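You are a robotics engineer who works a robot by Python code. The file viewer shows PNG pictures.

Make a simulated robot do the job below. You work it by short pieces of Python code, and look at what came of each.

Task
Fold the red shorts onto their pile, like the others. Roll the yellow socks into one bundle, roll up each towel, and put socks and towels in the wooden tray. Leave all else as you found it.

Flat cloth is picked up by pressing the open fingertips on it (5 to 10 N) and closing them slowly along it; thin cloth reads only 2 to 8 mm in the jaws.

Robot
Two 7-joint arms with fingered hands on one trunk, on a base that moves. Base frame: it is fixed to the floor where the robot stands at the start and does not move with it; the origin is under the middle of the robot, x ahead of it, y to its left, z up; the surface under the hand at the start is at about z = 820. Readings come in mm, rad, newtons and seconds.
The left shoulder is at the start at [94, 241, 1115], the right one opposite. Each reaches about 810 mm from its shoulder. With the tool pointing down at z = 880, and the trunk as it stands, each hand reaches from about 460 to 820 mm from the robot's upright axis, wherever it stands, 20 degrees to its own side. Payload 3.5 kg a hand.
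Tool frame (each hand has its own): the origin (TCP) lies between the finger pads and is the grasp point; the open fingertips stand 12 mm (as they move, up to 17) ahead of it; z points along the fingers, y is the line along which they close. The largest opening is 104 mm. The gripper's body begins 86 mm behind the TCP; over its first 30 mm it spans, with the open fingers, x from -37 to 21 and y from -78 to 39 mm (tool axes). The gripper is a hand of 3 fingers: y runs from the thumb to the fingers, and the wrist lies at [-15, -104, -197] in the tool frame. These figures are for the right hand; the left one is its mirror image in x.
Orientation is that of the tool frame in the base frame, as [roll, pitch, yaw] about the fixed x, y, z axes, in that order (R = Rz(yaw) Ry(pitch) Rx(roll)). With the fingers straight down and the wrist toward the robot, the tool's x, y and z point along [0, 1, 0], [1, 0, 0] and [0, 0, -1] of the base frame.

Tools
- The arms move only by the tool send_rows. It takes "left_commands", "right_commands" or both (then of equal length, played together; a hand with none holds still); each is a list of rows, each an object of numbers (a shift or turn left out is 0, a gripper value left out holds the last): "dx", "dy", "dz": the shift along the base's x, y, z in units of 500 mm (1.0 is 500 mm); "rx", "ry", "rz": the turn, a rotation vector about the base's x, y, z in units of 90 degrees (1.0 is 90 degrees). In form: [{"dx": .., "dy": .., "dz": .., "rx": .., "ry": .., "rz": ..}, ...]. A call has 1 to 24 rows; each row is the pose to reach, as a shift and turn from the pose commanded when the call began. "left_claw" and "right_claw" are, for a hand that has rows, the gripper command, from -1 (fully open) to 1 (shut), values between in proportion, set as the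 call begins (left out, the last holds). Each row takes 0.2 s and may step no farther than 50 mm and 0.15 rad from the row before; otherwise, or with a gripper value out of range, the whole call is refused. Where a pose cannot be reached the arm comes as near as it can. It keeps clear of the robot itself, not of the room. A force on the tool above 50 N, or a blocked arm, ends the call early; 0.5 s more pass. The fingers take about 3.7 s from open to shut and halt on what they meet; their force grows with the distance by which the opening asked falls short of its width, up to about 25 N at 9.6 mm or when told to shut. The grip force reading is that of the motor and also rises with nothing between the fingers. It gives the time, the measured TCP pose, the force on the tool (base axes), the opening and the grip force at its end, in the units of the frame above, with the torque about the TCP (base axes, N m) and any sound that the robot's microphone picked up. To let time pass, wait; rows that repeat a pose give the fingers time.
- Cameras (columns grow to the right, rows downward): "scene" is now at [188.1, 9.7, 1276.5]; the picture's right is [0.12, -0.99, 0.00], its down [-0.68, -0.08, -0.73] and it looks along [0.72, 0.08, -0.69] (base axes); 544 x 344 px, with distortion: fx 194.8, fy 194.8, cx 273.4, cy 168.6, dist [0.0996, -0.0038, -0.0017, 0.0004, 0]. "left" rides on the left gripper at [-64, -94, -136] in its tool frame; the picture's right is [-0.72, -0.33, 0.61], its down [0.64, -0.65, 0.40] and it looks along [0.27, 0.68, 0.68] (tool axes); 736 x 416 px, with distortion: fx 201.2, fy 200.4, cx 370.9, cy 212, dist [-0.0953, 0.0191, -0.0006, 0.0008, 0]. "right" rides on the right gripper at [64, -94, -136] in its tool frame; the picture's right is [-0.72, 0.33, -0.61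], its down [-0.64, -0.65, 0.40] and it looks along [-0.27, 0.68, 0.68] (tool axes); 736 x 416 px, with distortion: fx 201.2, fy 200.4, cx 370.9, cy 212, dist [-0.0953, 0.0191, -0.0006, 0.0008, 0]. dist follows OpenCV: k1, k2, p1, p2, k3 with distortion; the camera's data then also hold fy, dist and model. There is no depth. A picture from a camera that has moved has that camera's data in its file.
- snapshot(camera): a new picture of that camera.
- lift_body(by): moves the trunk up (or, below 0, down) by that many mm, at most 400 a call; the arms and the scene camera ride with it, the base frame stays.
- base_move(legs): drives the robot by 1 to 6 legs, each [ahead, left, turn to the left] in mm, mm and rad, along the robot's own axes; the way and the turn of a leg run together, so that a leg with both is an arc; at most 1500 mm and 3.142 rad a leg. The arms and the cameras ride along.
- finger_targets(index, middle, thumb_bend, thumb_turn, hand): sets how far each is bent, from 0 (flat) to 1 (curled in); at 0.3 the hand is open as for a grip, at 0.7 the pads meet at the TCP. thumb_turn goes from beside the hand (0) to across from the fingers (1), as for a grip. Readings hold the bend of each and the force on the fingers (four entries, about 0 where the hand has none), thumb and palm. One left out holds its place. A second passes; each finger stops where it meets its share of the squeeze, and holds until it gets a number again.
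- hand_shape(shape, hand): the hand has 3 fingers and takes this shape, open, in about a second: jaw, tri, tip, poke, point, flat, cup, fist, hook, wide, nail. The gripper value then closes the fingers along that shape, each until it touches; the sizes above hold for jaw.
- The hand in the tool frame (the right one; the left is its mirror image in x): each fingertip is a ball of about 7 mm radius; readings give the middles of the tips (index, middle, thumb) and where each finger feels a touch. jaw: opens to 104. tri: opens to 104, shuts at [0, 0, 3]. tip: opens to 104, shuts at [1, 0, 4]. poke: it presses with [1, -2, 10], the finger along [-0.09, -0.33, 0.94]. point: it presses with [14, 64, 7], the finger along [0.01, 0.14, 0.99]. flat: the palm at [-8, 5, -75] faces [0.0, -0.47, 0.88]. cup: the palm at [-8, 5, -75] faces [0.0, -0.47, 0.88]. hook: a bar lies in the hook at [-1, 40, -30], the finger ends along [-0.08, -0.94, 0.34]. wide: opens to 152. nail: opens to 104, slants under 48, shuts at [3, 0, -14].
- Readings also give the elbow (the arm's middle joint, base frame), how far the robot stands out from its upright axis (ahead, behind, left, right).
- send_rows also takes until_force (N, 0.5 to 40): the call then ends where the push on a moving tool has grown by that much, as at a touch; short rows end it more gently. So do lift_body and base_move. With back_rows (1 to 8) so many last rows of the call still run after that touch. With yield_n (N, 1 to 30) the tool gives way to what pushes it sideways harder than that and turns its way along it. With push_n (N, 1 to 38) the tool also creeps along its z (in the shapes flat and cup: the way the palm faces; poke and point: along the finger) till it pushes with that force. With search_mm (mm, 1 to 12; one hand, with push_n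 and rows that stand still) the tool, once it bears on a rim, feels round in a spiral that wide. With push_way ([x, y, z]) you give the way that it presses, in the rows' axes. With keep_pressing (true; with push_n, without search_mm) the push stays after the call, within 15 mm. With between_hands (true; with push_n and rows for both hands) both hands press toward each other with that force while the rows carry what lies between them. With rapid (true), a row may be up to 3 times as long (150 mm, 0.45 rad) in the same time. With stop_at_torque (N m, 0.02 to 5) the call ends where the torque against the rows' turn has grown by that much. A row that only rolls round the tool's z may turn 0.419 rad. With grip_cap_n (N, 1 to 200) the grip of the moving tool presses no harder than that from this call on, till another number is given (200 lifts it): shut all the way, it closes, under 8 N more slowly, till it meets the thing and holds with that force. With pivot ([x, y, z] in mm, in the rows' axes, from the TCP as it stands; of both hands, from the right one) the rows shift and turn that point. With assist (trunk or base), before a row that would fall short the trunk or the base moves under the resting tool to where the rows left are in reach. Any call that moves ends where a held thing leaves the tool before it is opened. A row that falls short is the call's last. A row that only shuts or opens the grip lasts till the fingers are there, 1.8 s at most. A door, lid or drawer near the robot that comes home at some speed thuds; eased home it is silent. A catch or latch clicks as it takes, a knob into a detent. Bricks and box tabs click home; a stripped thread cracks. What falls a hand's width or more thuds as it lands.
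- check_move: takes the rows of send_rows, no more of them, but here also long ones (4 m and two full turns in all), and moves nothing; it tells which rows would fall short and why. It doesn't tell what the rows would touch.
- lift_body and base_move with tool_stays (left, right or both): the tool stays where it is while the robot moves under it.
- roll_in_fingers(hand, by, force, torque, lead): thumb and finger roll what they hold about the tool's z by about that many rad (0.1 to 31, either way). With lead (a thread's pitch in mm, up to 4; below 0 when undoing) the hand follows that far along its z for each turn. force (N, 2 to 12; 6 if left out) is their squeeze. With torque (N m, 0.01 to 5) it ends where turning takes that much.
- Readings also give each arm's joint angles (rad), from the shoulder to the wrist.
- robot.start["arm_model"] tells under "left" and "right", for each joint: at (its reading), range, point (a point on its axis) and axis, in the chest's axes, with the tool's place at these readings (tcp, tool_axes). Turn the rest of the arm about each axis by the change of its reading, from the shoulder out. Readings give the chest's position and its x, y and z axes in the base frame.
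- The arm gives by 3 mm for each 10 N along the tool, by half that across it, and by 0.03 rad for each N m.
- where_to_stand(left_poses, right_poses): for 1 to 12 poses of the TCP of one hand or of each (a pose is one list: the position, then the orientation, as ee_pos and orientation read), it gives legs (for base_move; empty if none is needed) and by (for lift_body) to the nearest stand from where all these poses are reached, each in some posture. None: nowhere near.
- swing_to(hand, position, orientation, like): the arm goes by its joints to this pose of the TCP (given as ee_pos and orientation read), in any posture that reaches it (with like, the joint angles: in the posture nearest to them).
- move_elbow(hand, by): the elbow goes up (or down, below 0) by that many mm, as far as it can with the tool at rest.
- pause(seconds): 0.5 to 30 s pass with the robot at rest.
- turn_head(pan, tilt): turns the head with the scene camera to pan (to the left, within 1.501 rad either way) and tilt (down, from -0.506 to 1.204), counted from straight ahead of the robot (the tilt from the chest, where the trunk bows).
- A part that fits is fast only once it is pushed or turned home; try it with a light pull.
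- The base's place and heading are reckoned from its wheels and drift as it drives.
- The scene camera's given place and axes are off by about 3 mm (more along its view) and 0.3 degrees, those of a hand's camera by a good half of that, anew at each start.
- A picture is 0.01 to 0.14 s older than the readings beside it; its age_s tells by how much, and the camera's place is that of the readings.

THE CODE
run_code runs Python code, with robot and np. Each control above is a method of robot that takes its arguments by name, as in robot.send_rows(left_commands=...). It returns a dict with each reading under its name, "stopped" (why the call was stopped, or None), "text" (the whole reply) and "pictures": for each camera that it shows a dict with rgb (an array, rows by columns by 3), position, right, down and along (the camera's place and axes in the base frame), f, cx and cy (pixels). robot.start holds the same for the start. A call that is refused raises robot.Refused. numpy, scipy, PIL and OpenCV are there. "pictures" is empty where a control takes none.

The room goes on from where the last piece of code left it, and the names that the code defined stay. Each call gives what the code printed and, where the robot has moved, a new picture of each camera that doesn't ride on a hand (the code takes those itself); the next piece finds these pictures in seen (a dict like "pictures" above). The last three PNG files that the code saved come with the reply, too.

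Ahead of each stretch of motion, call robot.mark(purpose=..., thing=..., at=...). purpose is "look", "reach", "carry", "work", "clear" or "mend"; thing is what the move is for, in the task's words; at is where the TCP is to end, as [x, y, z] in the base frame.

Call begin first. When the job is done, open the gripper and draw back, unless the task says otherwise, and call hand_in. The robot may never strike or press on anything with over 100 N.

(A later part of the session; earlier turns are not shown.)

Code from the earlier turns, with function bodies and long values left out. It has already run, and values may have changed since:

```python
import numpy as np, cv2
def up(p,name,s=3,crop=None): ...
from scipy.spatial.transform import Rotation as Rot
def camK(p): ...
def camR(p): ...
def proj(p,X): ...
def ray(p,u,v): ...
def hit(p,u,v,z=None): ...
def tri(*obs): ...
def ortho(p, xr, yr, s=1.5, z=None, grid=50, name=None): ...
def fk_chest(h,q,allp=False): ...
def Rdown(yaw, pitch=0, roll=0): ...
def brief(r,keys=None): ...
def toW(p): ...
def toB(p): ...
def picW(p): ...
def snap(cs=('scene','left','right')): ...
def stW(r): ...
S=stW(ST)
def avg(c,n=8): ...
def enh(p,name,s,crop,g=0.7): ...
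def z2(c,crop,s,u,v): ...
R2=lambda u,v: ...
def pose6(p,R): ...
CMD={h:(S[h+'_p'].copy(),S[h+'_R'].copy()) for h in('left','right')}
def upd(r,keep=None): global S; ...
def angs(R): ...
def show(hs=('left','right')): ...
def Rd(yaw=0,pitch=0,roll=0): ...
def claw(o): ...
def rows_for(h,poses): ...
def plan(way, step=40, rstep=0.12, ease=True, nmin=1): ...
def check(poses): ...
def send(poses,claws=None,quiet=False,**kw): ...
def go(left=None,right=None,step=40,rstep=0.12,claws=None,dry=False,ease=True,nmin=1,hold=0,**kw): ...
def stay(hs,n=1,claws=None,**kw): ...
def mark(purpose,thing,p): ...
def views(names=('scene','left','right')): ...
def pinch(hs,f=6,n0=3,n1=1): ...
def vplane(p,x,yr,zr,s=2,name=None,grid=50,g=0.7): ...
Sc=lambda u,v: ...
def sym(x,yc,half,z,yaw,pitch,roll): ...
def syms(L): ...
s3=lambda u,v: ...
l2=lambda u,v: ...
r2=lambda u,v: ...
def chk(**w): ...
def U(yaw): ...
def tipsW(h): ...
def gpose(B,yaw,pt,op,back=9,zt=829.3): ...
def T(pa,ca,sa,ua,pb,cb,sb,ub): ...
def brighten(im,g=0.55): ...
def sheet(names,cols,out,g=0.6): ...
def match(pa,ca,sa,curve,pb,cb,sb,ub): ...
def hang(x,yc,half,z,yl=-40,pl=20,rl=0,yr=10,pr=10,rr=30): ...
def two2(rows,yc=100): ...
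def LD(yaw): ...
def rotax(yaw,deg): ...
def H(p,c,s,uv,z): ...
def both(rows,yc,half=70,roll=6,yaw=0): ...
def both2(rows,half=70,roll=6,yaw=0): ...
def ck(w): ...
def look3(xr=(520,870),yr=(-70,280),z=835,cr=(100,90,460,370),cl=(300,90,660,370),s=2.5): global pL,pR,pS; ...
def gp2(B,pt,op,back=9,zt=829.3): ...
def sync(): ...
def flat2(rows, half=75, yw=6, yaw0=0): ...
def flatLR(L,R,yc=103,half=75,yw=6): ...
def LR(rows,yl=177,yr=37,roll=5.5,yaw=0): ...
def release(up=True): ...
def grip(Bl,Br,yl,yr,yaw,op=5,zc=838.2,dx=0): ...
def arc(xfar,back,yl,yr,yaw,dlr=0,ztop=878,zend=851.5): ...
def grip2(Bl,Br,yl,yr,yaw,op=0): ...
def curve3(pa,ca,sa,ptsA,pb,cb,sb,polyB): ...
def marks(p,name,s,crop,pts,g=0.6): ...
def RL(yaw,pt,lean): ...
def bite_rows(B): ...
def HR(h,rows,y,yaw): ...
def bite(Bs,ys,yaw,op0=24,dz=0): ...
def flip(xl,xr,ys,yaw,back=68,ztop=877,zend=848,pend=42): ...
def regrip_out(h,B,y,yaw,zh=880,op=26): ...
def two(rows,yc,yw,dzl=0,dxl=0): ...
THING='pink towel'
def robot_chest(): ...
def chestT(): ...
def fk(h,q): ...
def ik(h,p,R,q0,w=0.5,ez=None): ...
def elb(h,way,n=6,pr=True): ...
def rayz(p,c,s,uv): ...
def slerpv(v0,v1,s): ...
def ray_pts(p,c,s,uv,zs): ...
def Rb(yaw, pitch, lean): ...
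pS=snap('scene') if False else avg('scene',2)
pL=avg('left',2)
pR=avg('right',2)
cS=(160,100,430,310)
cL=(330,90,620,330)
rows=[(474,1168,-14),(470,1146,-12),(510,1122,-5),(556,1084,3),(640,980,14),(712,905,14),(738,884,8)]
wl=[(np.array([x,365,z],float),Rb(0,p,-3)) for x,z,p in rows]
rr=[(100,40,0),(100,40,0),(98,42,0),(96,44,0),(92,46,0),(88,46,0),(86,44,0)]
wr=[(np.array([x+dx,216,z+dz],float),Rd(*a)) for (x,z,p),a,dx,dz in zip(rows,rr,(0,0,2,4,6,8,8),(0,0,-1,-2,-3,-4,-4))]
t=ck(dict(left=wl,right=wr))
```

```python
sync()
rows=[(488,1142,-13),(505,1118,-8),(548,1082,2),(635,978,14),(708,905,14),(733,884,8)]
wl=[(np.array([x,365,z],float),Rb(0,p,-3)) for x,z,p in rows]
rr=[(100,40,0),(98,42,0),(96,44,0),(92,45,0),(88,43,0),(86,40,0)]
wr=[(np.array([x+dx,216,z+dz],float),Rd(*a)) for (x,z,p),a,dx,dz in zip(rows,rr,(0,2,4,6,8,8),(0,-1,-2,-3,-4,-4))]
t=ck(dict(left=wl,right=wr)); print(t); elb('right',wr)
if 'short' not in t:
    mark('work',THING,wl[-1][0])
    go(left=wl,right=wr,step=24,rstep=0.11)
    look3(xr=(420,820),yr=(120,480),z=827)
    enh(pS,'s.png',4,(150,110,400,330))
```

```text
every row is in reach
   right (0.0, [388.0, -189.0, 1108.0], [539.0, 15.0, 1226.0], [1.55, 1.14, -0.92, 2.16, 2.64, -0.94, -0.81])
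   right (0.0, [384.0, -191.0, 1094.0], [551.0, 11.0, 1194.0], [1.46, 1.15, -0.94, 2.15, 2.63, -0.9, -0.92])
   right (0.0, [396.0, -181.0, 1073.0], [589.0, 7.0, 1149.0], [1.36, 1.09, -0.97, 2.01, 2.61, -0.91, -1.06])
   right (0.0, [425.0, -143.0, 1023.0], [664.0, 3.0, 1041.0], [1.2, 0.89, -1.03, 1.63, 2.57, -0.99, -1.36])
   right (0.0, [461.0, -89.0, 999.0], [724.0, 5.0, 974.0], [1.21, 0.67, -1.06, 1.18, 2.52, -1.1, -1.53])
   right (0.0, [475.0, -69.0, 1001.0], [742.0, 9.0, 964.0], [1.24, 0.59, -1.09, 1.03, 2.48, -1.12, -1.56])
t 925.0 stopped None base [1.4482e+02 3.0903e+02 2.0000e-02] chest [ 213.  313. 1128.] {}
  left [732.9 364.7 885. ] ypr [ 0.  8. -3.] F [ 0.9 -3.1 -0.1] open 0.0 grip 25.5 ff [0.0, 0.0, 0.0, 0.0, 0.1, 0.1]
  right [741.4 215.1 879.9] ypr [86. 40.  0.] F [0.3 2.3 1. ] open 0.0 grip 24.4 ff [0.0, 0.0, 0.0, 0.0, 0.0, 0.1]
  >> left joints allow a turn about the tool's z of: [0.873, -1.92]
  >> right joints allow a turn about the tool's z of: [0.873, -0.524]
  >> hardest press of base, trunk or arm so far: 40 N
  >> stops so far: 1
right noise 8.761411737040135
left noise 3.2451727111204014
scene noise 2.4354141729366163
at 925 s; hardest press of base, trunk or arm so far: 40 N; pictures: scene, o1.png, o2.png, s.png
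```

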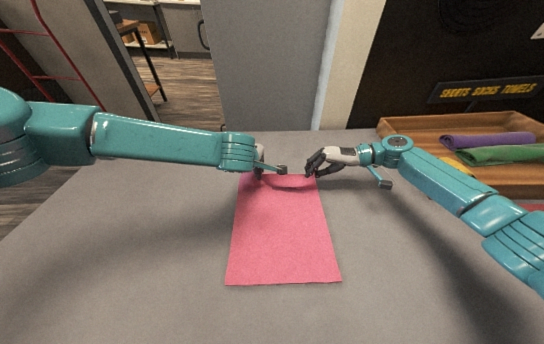

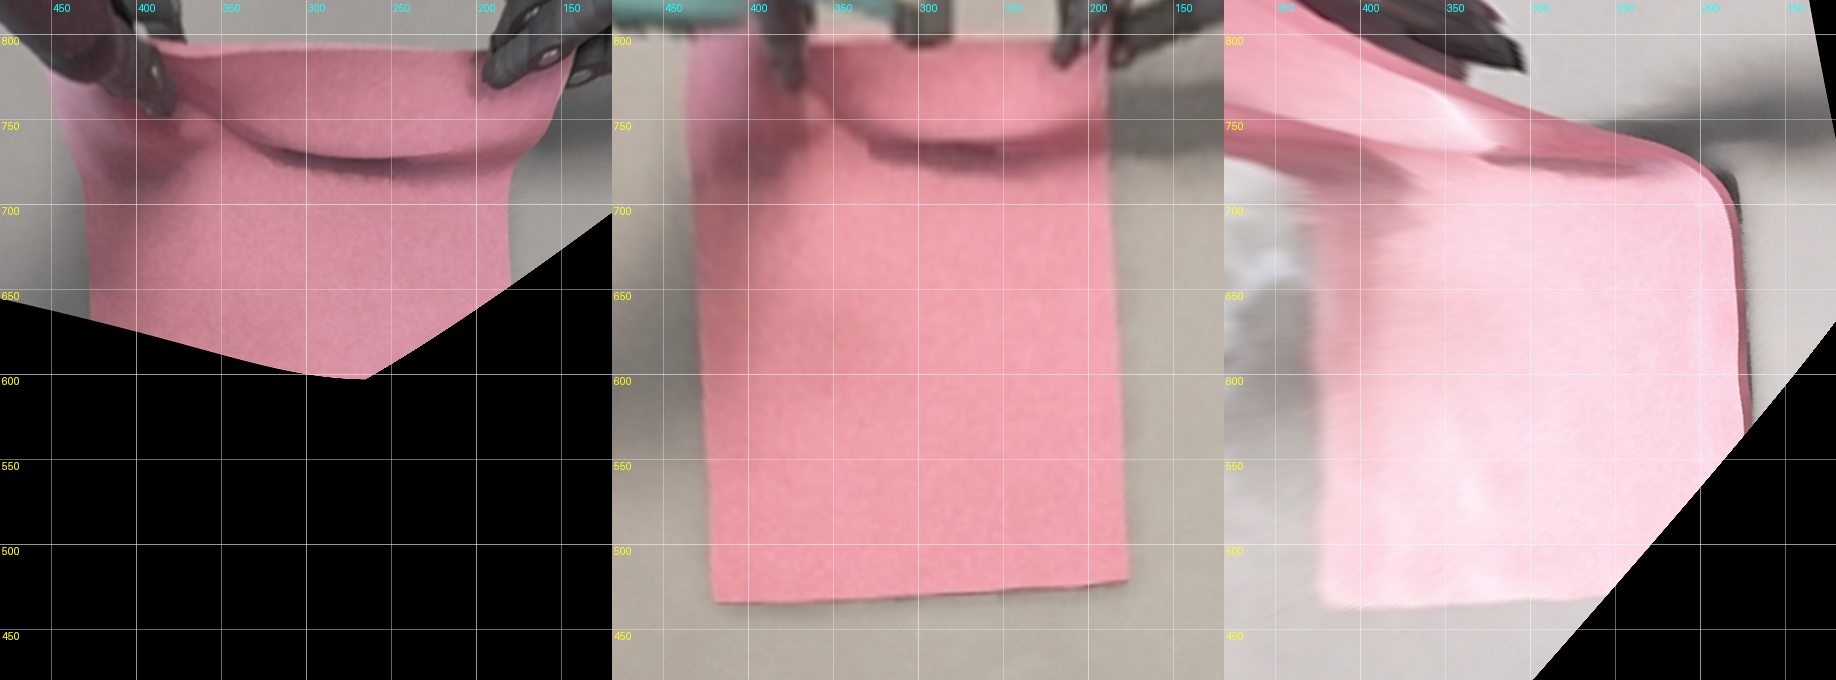

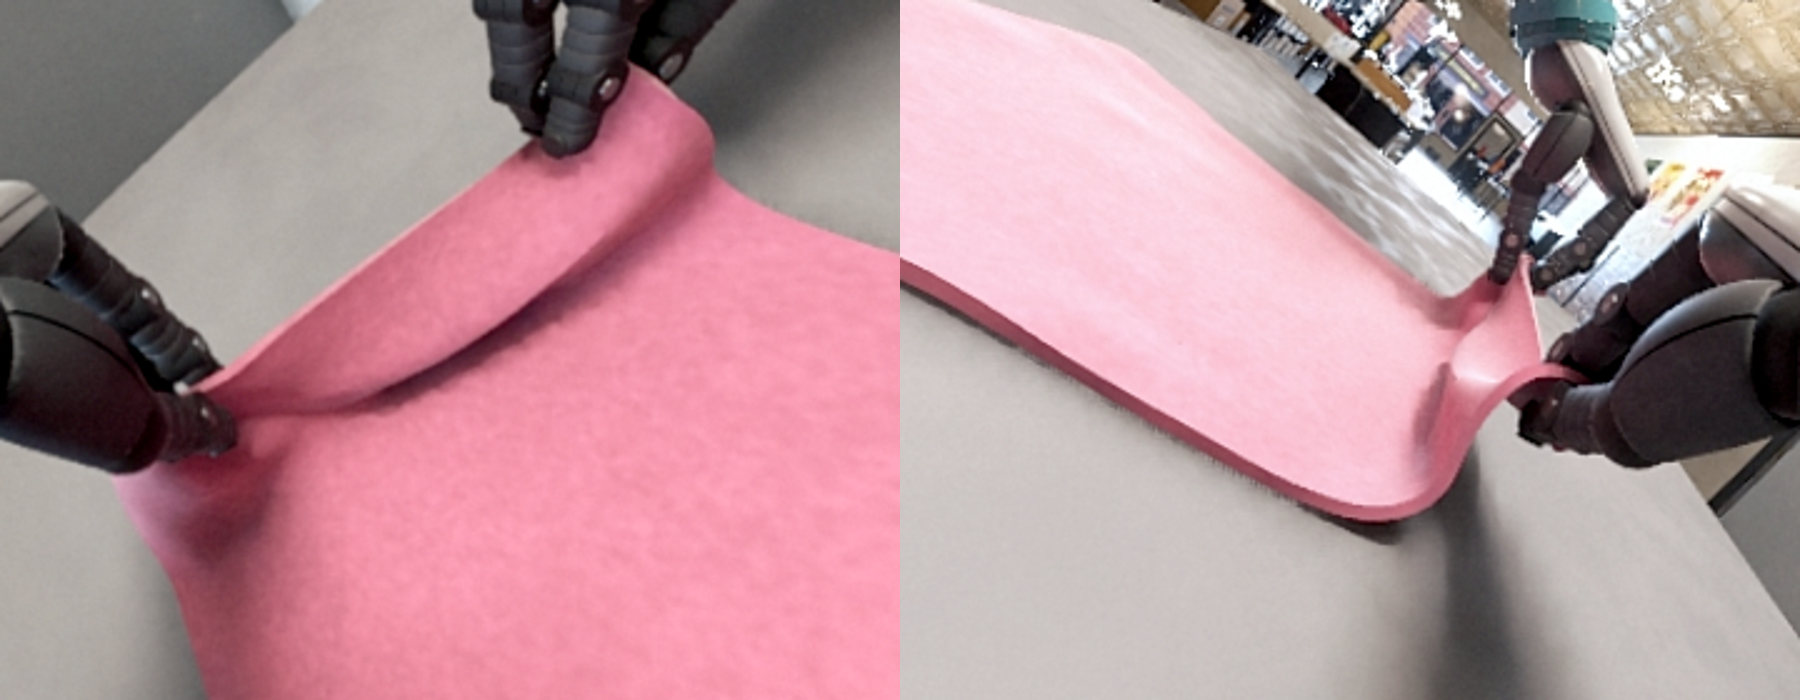

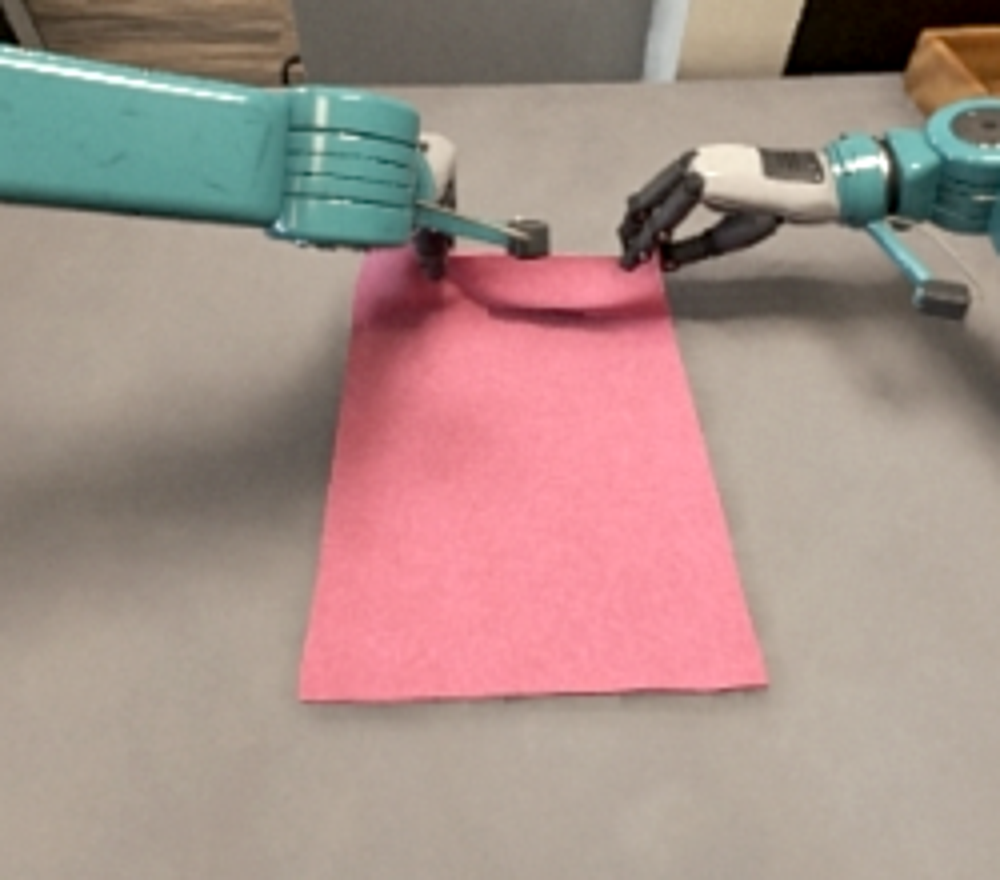

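```python
sync()
print(robot.start['arm_model']['right']['joints'][6] if 'joints' in robot.start['arm_model']['right'] else {k:(v if k=='range' else None) for k,v in robot.start['arm_model']['right'].items()})
def Ry_(a): return Rot.from_euler('y',a,degrees=True).as_matrix()
for yw,pt in ((88,40),(80,30),(90,25)):
  for a in (20,35,50):
    R=Ry_(-a)@Rd(yw,pt,0)
    w=[(np.array([705,216,885.]),R)]
    cam=w[0][0]+R@np.array([64,-94,-136.])
    print(yw,pt,a,'x',R[:,0].round(2),'cam',cam.round(),ck(dict(right=w))[:110]); print('    ',elb('right',w,pr=False)[-1])
```

```text
{'at': None, 'range': [[-1.15192, 2.96706], [-0.40143, 2.56563], [-2.56563, 2.56563], [0.03491, 2.51327], [-2.86234, 2.86234], [-2.00713, 2.00713], [-3.00197, 3.00197]], 'point': None, 'axis': None, 'slides': None, 'tcp': None, 'tool_axes': None}
88 40 20 x [-0.94  0.03 -0.34] cam [625.  59. 902.] every row is in reach
     (0.0, [430.0, -108.0, 975.0], [684.0, 9.0, 966.0], [1.03, 0.73, -0.91, 1.42, 2.34, -0.96, -1.76])
88 40 35 x [-0.82  0.03 -0.57] cam [623.  59. 881.] every row is in reach
     (0.0, [412.0, -115.0, 962.0], [663.0, 9.0, 958.0], [0.93, 0.75, -0.83, 1.51, 2.31, -0.89, -2.0])
88 40 50 x [-0.64  0.03 -0.77] cam [627.  59. 860.] every row is in reach
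     (0.0, [395.0, -115.0, 946.0], [646.0, 9.0, 945.0], [0.83, 0.75, -0.74, 1.57, 2.29, -0.85, -2.27])
80 30 20 x [-0.93  0.17 -0.34] cam [597.  80. 921.] every row is in reach
     (0.0, [419.0, -134.0, 997.0], [648.0, 27.0, 990.0], [1.09, 0.85, -1.04, 1.66, 2.14, -0.64, -1.44])
80 30 35 x [-0.81  0.17 -0.56] cam [592.  80. 892.] every row is in reach
     (0.0, [398.0, -140.0, 978.0], [622.0, 27.0, 972.0], [0.94, 0.87, -0.94, 1.75, 2.12, -0.53, -1.72])
80 30 50 x [-0.63  0.17 -0.75] cam [594.  80. 862.] every row is in reach
     (0.0, [374.0, -134.0, 949.0], [603.0, 27.0, 947.0], [0.76, 0.83, -0.79, 1.79, 2.15, -0.49, -2.07])
90 25 20 x [-0.94  0.   -0.34] cam [616.  73. 942.] every row is in reach
     (0.0, [443.0, -121.0, 1013.0], [673.0, 38.0, 1017.0], [1.22, 0.8, -1.1, 1.58, 2.07, -0.84, -1.42])
90 25 35 x [-0.82  0.   -0.57] cam [605.  73. 917.] every row is in reach
     (0.0, [421.0, -136.0, 1003.0], [640.0, 38.0, 1004.0], [1.12, 0.86, -1.06, 1.72, 1.99, -0.66, -1.58])
90 25 50 x [-0.64  0.   -0.77] cam [600.  73. 890.] every row is in reach
     (0.0, [399.0, -144.0, 987.0], [612.0, 38.0, 983.0], [0.99, 0.9, -1.0, 1.82, 1.93, -0.51, -1.81])
at 925 s; hardest press of base, trunk or arm so far: 40 N; pictures: scene
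```

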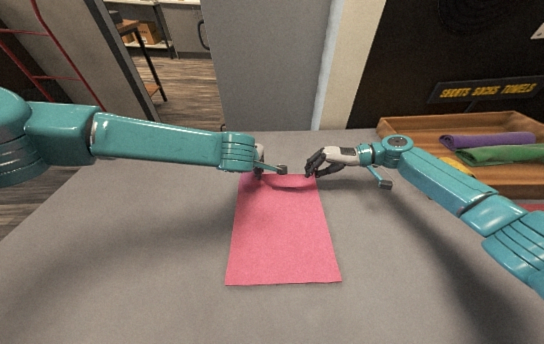

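```python
sync()
wl=[(np.array([x,364,z],float),Rb(2,p,-4)) for x,z,p in [(718,882,20),(702,870,33),(690,853,42)]]
wr=[(np.array([x,217,z],float),Ry_(-a)@Rd(88,p,0)) for x,z,p,a in [(725,882,36,18),(709,878,33,36),(696,870,30,48)]]
t=ck(dict(left=wl,right=wr)); print(t); elb('right',wr); print((wr[-1][0]+wr[-1][1]@np.array([64,-94,-136.])).round())
if 'short' not in t:
    mark('work',THING,wl[-1][0])
    go(left=wl,right=wr,step=12,rstep=0.11)
    look3(xr=(560,820),yr=(120,480),z=835,cr=(130,120,490,400))
    enh(pS,'s.png',5,(190,130,400,260))
```

```text
every row is in reach
   right (0.0, [447.0, -98.0, 986.0], [702.0, 16.0, 978.0], [1.12, 0.69, -0.97, 1.34, 2.29, -0.97, -1.68])
   right (0.0, [413.0, -124.0, 974.0], [652.0, 22.0, 971.0], [0.98, 0.8, -0.92, 1.6, 2.19, -0.75, -1.87])
   right (0.0, [387.0, -137.0, 964.0], [614.0, 28.0, 956.0], [0.86, 0.85, -0.89, 1.76, 2.11, -0.58, -2.02])
[597.  70. 866.]
t 927.2 stopped None base [1.4492e+02 3.0904e+02 2.0000e-02] chest [ 213.  313. 1127.] {}
  left [689.7 364.9 852.6] ypr [ 5. 42. -5.] F [-0.5 -4.1 -1.7] open 0.0 grip 24.8 ff [0.1, 0.0, 0.0, 0.0, 0.0, 0.0]
  right [695.7 217.3 870.4] ypr [112.  21. -53.] F [2.4 1.3 0.8] open 0.0 grip 24.9 ff [0.0, 0.0, 0.1, 0.1, 0.1, 0.0]
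  >> left joints allow a turn about the tool's z of: [1.92, -0.873]
  >> right joints allow a turn about the tool's z of: [2.793, -4.014]
  >> hardest press of base, trunk or arm so far: 40 N
  >> stops so far: 1
right noise 10.796763952759198
left noise 1.785579753692865
scene noise 2.4332072218422254
at 927 s; hardest press of base, trunk or arm so far: 40 N; pictures: scene, o1.png, o2.png, s.png
```

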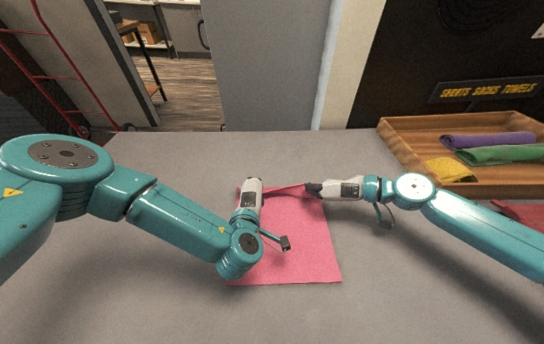

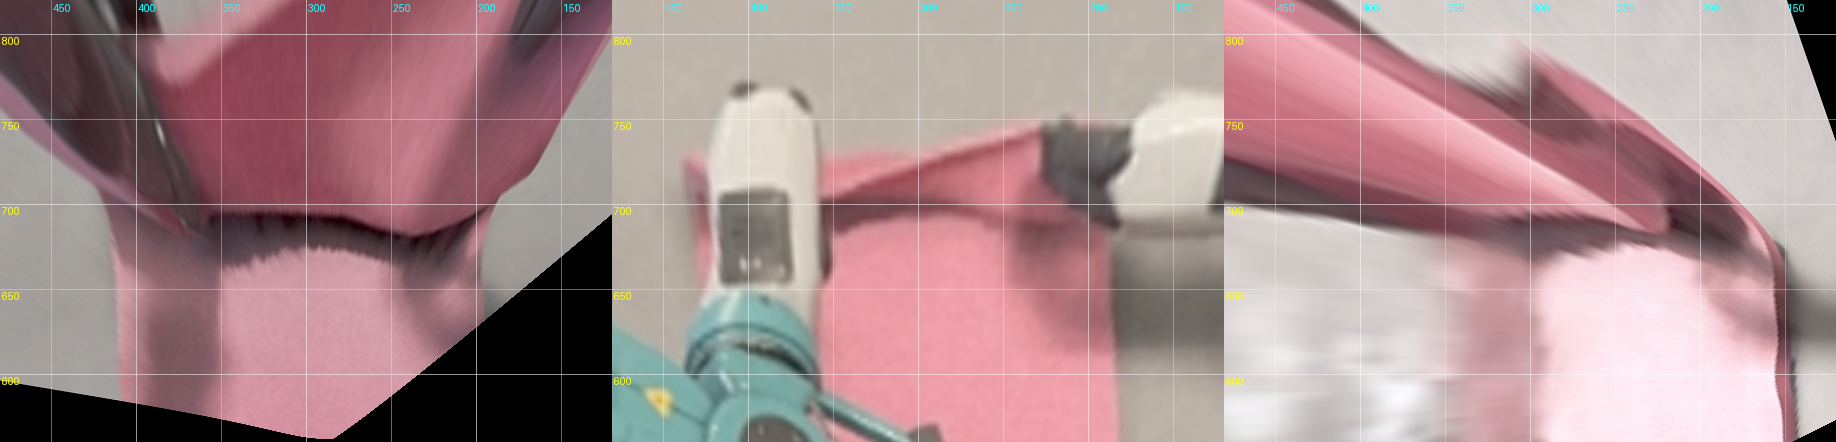

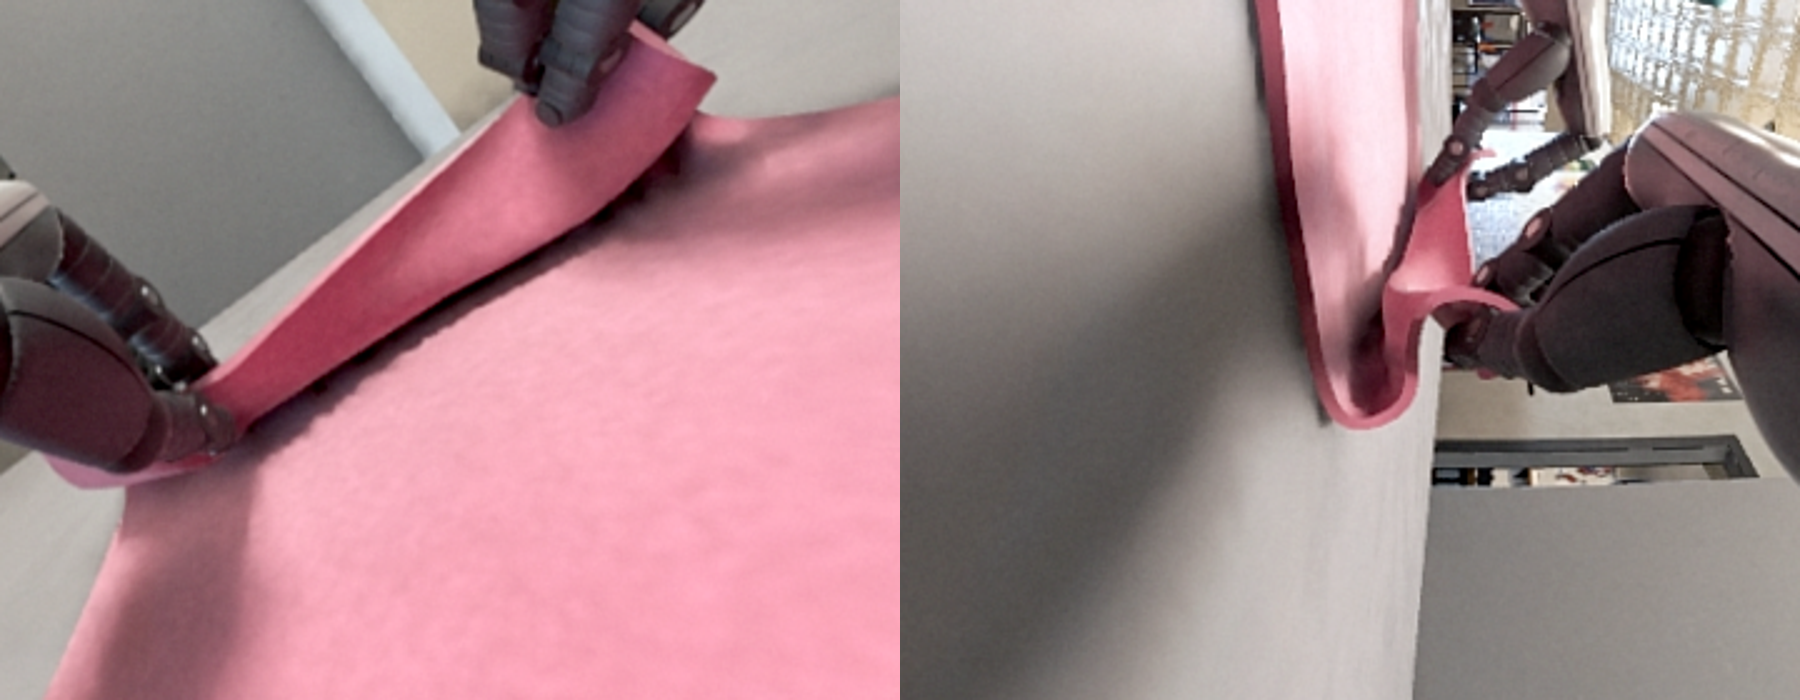

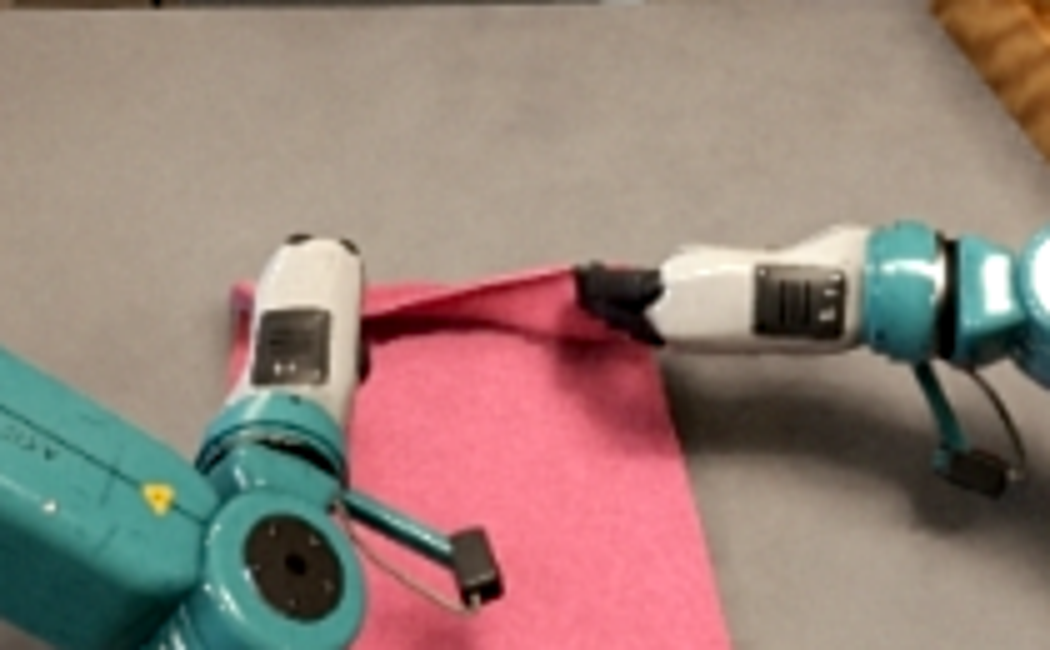

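```python
sync()
pl,Rl=CMD['left']; pr,Rr=CMD['right']
wl=[(np.array([681,363,849.]),Rb(2,44,-4))]; wr=[(np.array([674,219,867.]),Rr)]
p1=wr[0][0]; a=Rr[:,2]
w2=[(p1-16*a+[-4,0,2],Rr),(p1-34*a+[-10,-2,8],Ry_(-42)@Rd(88,30,0))]
w3=[(np.array([655,195,925.]),Ry_(-20)@Rd(55,18,0)),(np.array([712,226,885.]),Rd(2,-8,5.5))]
t=ck(dict(right=wr+w2+w3)); print(t); elb('right',wr+w2+w3)
if 'short' not in t:
    mark('work',THING,p1)
    go(left=wl,right=wr,step=12,quiet=True)
    mark('clear',THING,w2[-1][0])
    go(right=[(p1+[-1,0,1],Rr)],claws={'right':18},hold=1,quiet=True)
    go(right=w2,step=14,quiet=True,ease=False)
    pL=avg('left',2); enh(pL,'l0.png',3,(300,90,660,370))
    mark('reach',THING,w3[-1][0])
    go(right=w3,step=25,claws={'right':28})
    look3(xr=(560,820),yr=(120,480),z=835)
```

```text
every row is in reach
   right (0.0, [378.0, -150.0, 973.0], [591.0, 30.0, 953.0], [0.86, 0.92, -0.95, 1.85, 2.13, -0.5, -2.02])
   right (0.0, [367.0, -163.0, 984.0], [577.0, 22.0, 964.0], [0.84, 0.98, -0.94, 1.93, 2.13, -0.48, -1.99])
   right (0.0, [362.0, -177.0, 1005.0], [569.0, 11.0, 988.0], [0.89, 1.06, -0.96, 2.0, 2.16, -0.5, -1.85])
   right (0.0, [365.0, -166.0, 988.0], [527.0, 55.0, 1044.0], [0.83, 0.99, -0.77, 2.26, 0.83, -0.67, 0.05])
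   right (0.0, [484.0, -10.0, 969.0], [637.0, 189.0, 1093.0], [1.14, 0.36, -0.81, 1.74, 0.62, -1.71, 0.89])
left noise 7.046172789506689
t 934.5 stopped None base [1.4492e+02 3.0904e+02 2.0000e-02] chest [ 213.  313. 1127.] {}
  right [712.1 226.  885.6] ypr [ 2. -8.  5.] F [-0.5  0.   0.4] open 29.3 grip 0.0 ff [0.0, 0.0, 0.0, 0.0, 0.1, 0.0]
  >> right joints allow a turn about the tool's z of: [1.92, -2.094]
  >> hardest press of base, trunk or arm so far: 40 N
  >> stops so far: 1
right noise 13.375224271878484
left noise 1.8151771094620959
scene noise 2.4437574811901506
at 935 s; hardest press of base, trunk or arm so far: 40 N; pictures: scene, l0.png, o1.png, o2.png
```

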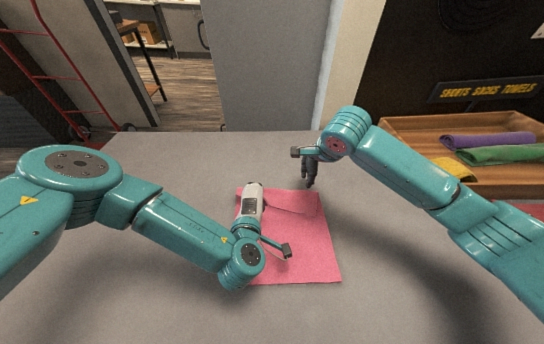

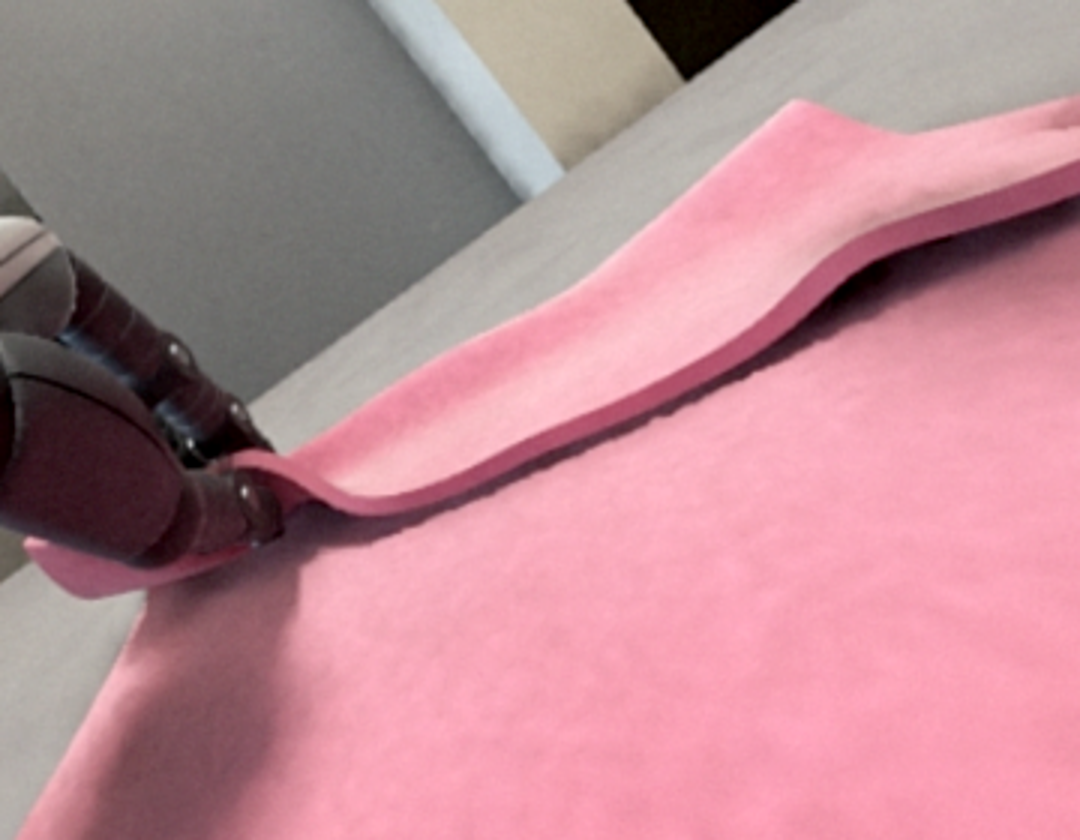

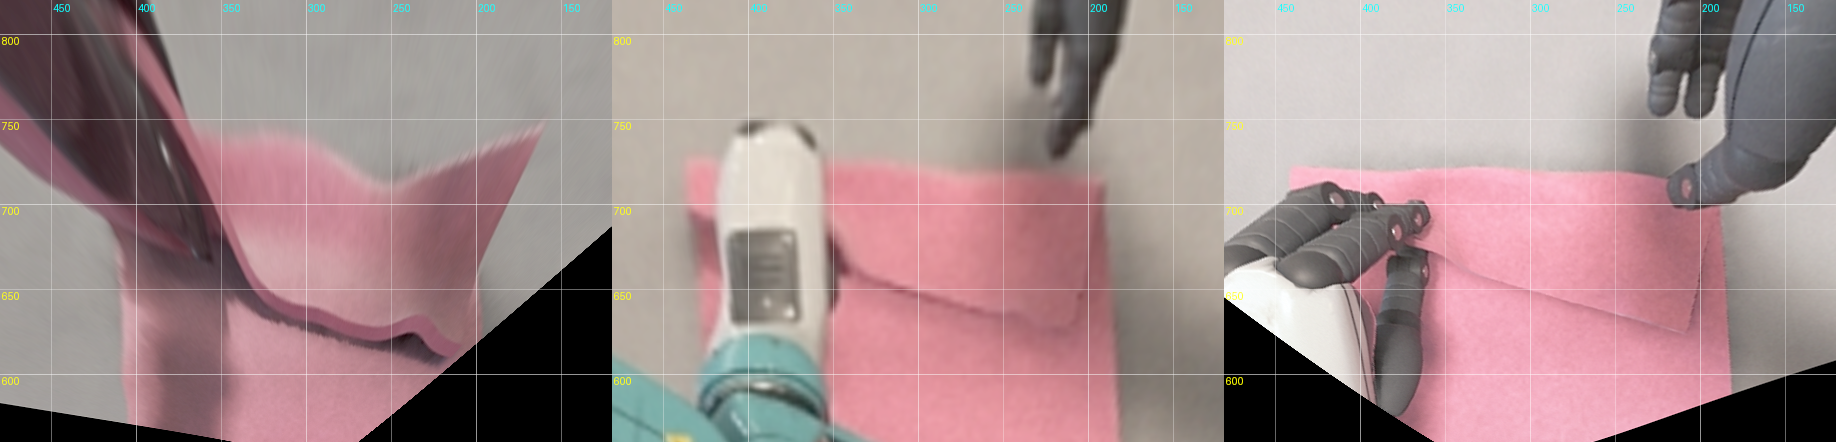

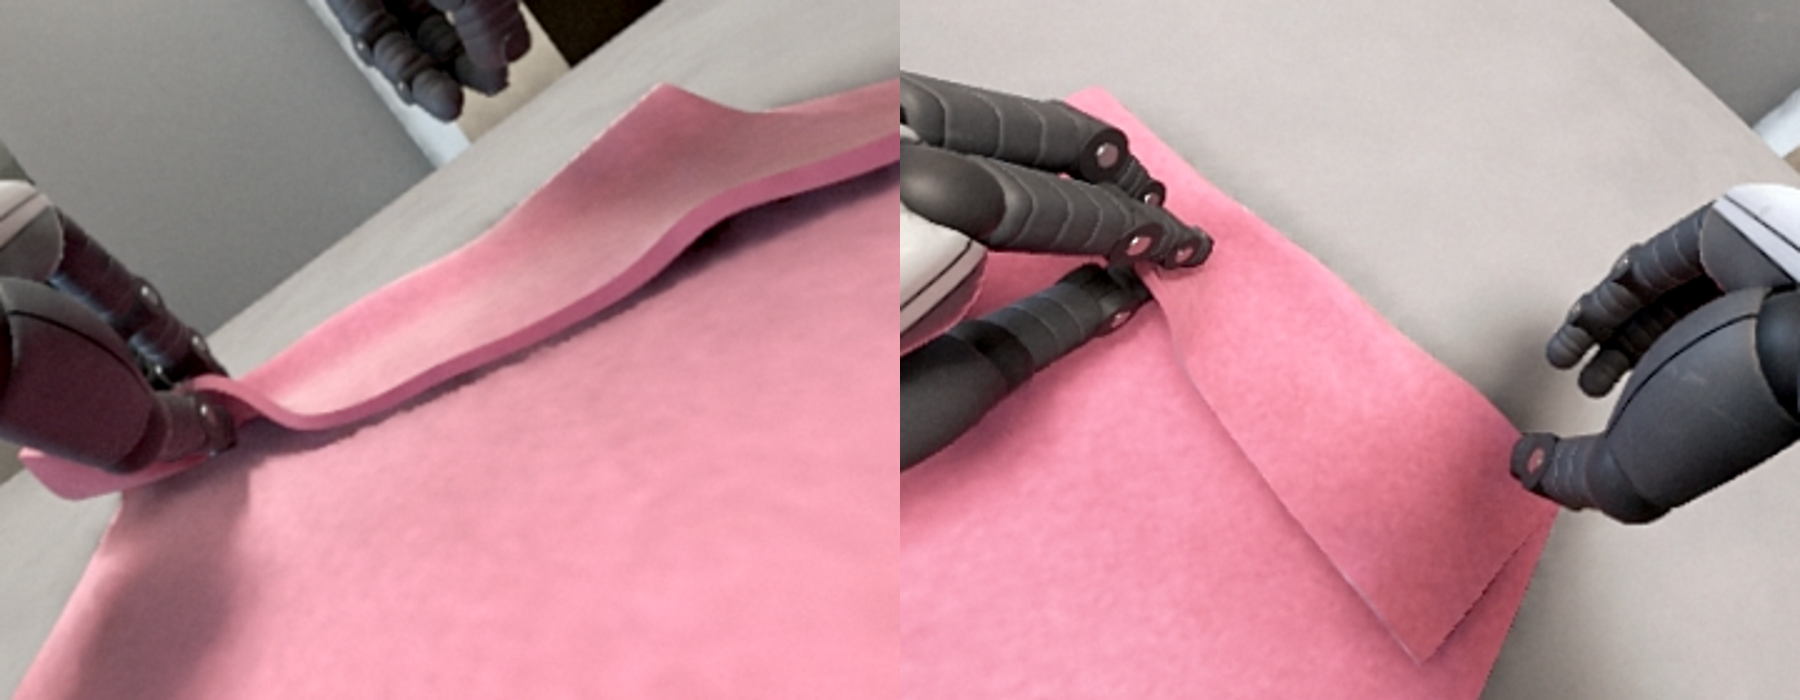

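```python
sync()
wl=[(np.array([687,363,866.]),Rb(2,38,-4)),(np.array([698,363,888.]),Rb(0,30,0))]
wr=[(np.array([655,232,895.]),Rd(0,15,5.5)),(np.array([605,240,872.]),Rd(-4,38,5.5))]
t=ck(dict(left=wl,right=wr)); print(t); elb('right',wr); elb('left',wl)
if 'short' not in t:
    mark('mend',THING,wr[-1][0])
    go(left=wl,right=wr,step=20,claws={'right':26})
    look3(xr=(560,820),yr=(120,480),z=835)
    enh(pS,'s.png',5,(190,130,400,260))
```

```text
every row is in reach
   right (0.0, [454.0, -59.0, 958.0], [504.0, 198.0, 1056.0], [1.07, 0.55, -1.08, 2.25, 0.23, -1.68, 1.26])
   right (0.0, [414.0, -55.0, 913.0], [401.0, 220.0, 961.0], [0.88, 0.54, -1.46, 2.37, -0.58, -1.74, 1.43])
   left (0.0, [521.0, 621.0, 1088.0], [483.0, 377.0, 956.0], [1.7, 0.29, -2.11, 2.04, 0.02, -1.7, 2.16])
   left (0.0, [520.0, 633.0, 1122.0], [509.0, 378.0, 1007.0], [1.81, 0.33, -2.03, 2.05, 0.25, -1.54, 2.01])
t 936.7 stopped None base [1.4492e+02 3.0904e+02 2.0000e-02] chest [ 212.  313. 1128.] {}
  left [697.9 363.  887.9] ypr [ 0. 30. -0.] F [-0.4 -0.7 -1.4] open 0.0 grip 25.1 ff [0.1, 0.1, 0.0, 0.0, 0.0, 0.1]
  right [605.  239.7 871. ] ypr [-4. 38.  6.] F [ 1.9 -0.4  1.4] open 27.7 grip 0.0 ff [0.0, 0.0, 0.0, 0.0, 0.1, 0.0]
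  >> left joints allow a turn about the tool's z of: [6.283, -1.396]
  >> right joints allow a turn about the tool's z of: [0.524, -2.269]
  >> hardest press of base, trunk or arm so far: 40 N
  >> stops so far: 1
right noise 2.6812465161649945
left noise 8.223951801142698
scene noise 2.4448511599407206
at 937 s; hardest press of base, trunk or arm so far: 40 N; pictures: scene, o1.png, o2.png, s.png
```

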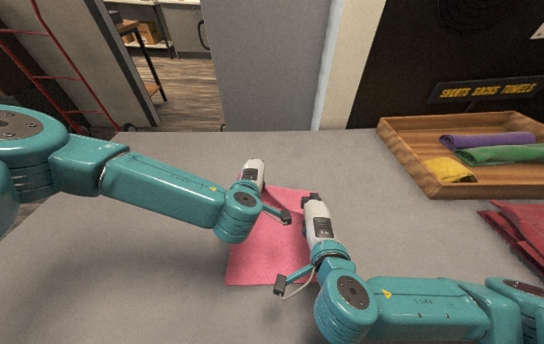

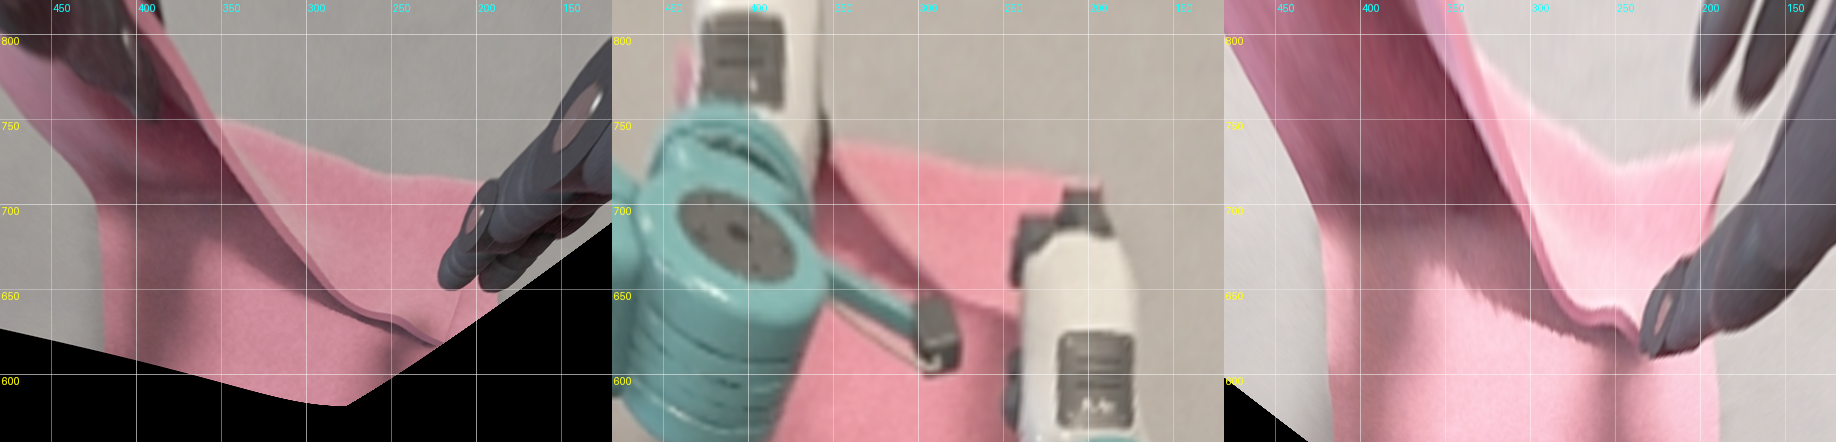

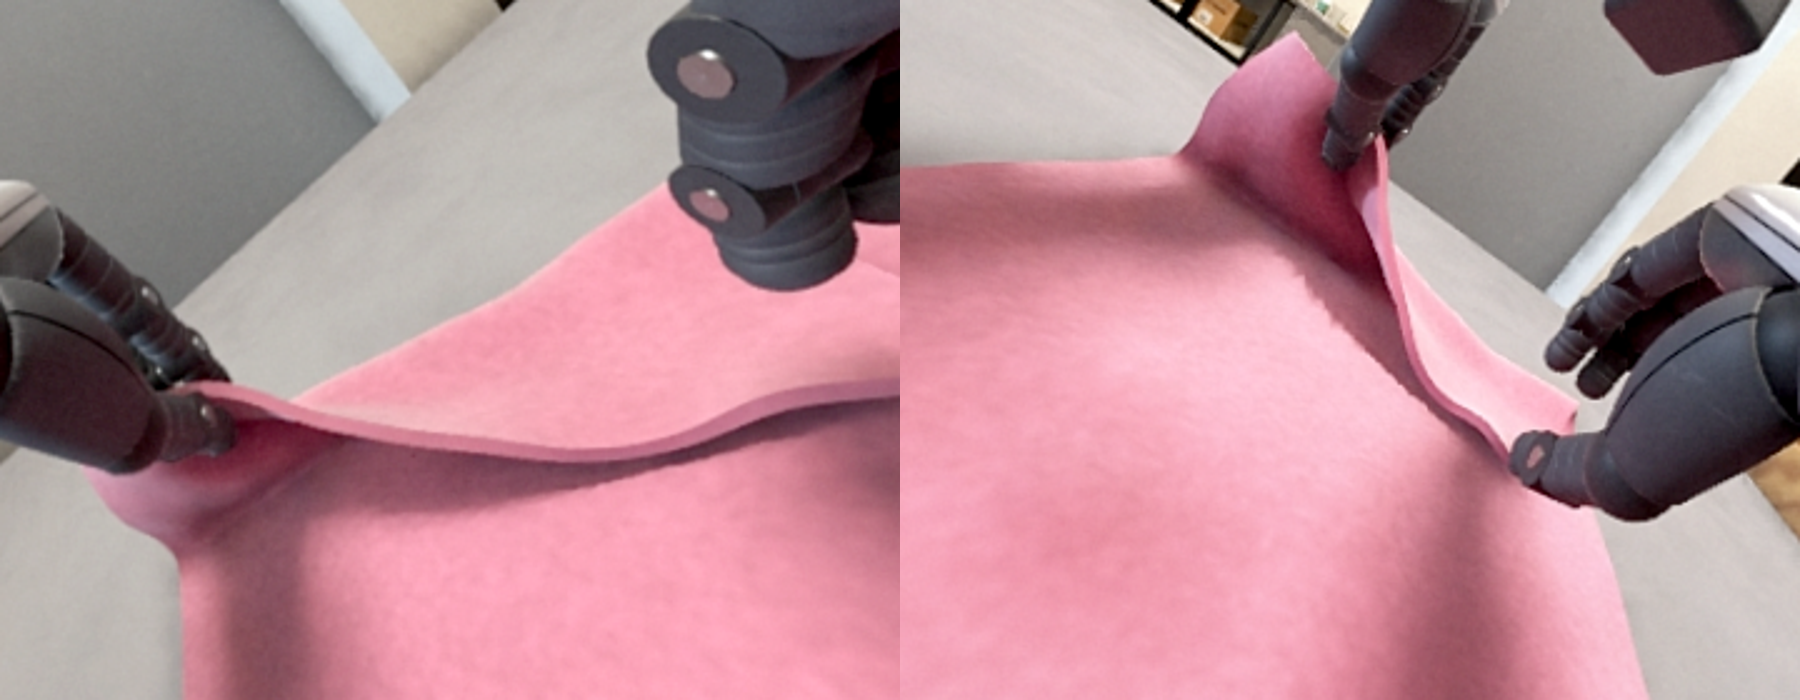

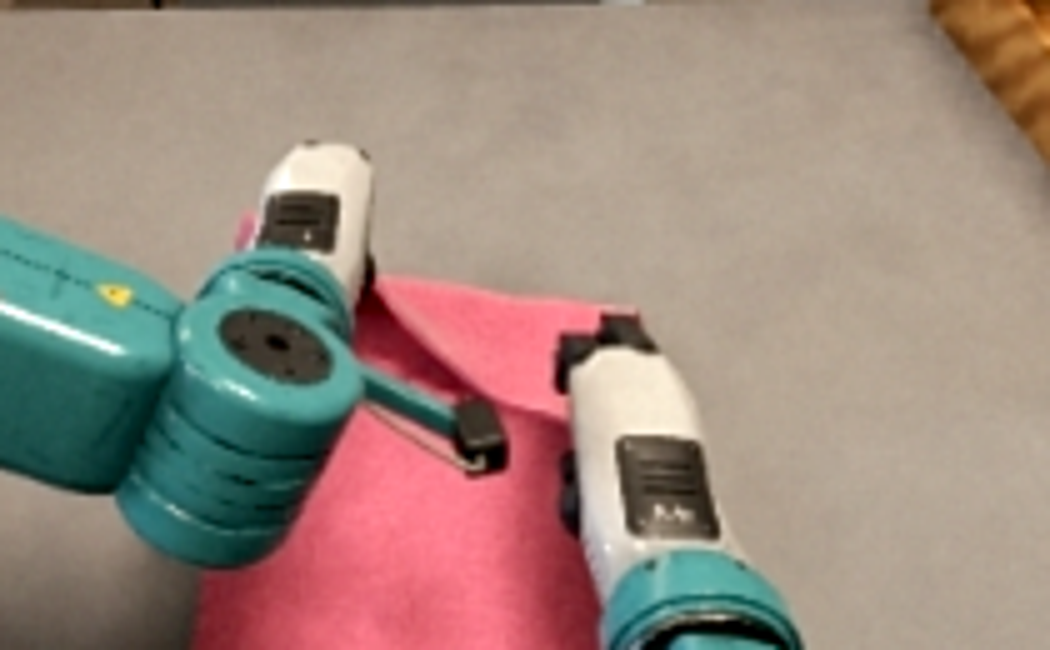

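```python
print('elbow',S['right_elbow'],toW(np.array(S['right_elbow'])).round() if True else '', S['right_joint angles'])
cL=(400,180,736,340); cR=(270,170,400,300)
enh(pL,'a.png',4,cL); enh(pR,'b.png',8,cR)
w=[(np.array([625,246,849.]),Rd(-4,40,5.5)),(np.array([650,246,849.]),Rd(-4,40,5.5)),(np.array([720,236,851.]),Rd(0,42,5.5))]
print(ck(dict(right=w))); elb('right',w)
```

```text
elbow [1323.0, -476.0, 914.0] [413. -57. 914.] [0.88, 0.548, -1.459, 2.363, -0.579, -1.73, 1.44]
every row is in reach
   right (0.0, [413.0, -53.0, 910.0], [418.0, 227.0, 931.0], [0.87, 0.53, -1.48, 2.24, -0.63, -1.64, 1.51])
   right (0.0, [421.0, -52.0, 917.0], [443.0, 227.0, 931.0], [0.91, 0.53, -1.45, 2.18, -0.57, -1.58, 1.52])
   right (0.0, [435.0, -67.0, 941.0], [512.0, 202.0, 926.0], [1.0, 0.59, -1.4, 2.0, -0.48, -1.3, 1.58])
at 937 s; hardest press of base, trunk or arm so far: 40 N; pictures: scene, a.png, b.png
```

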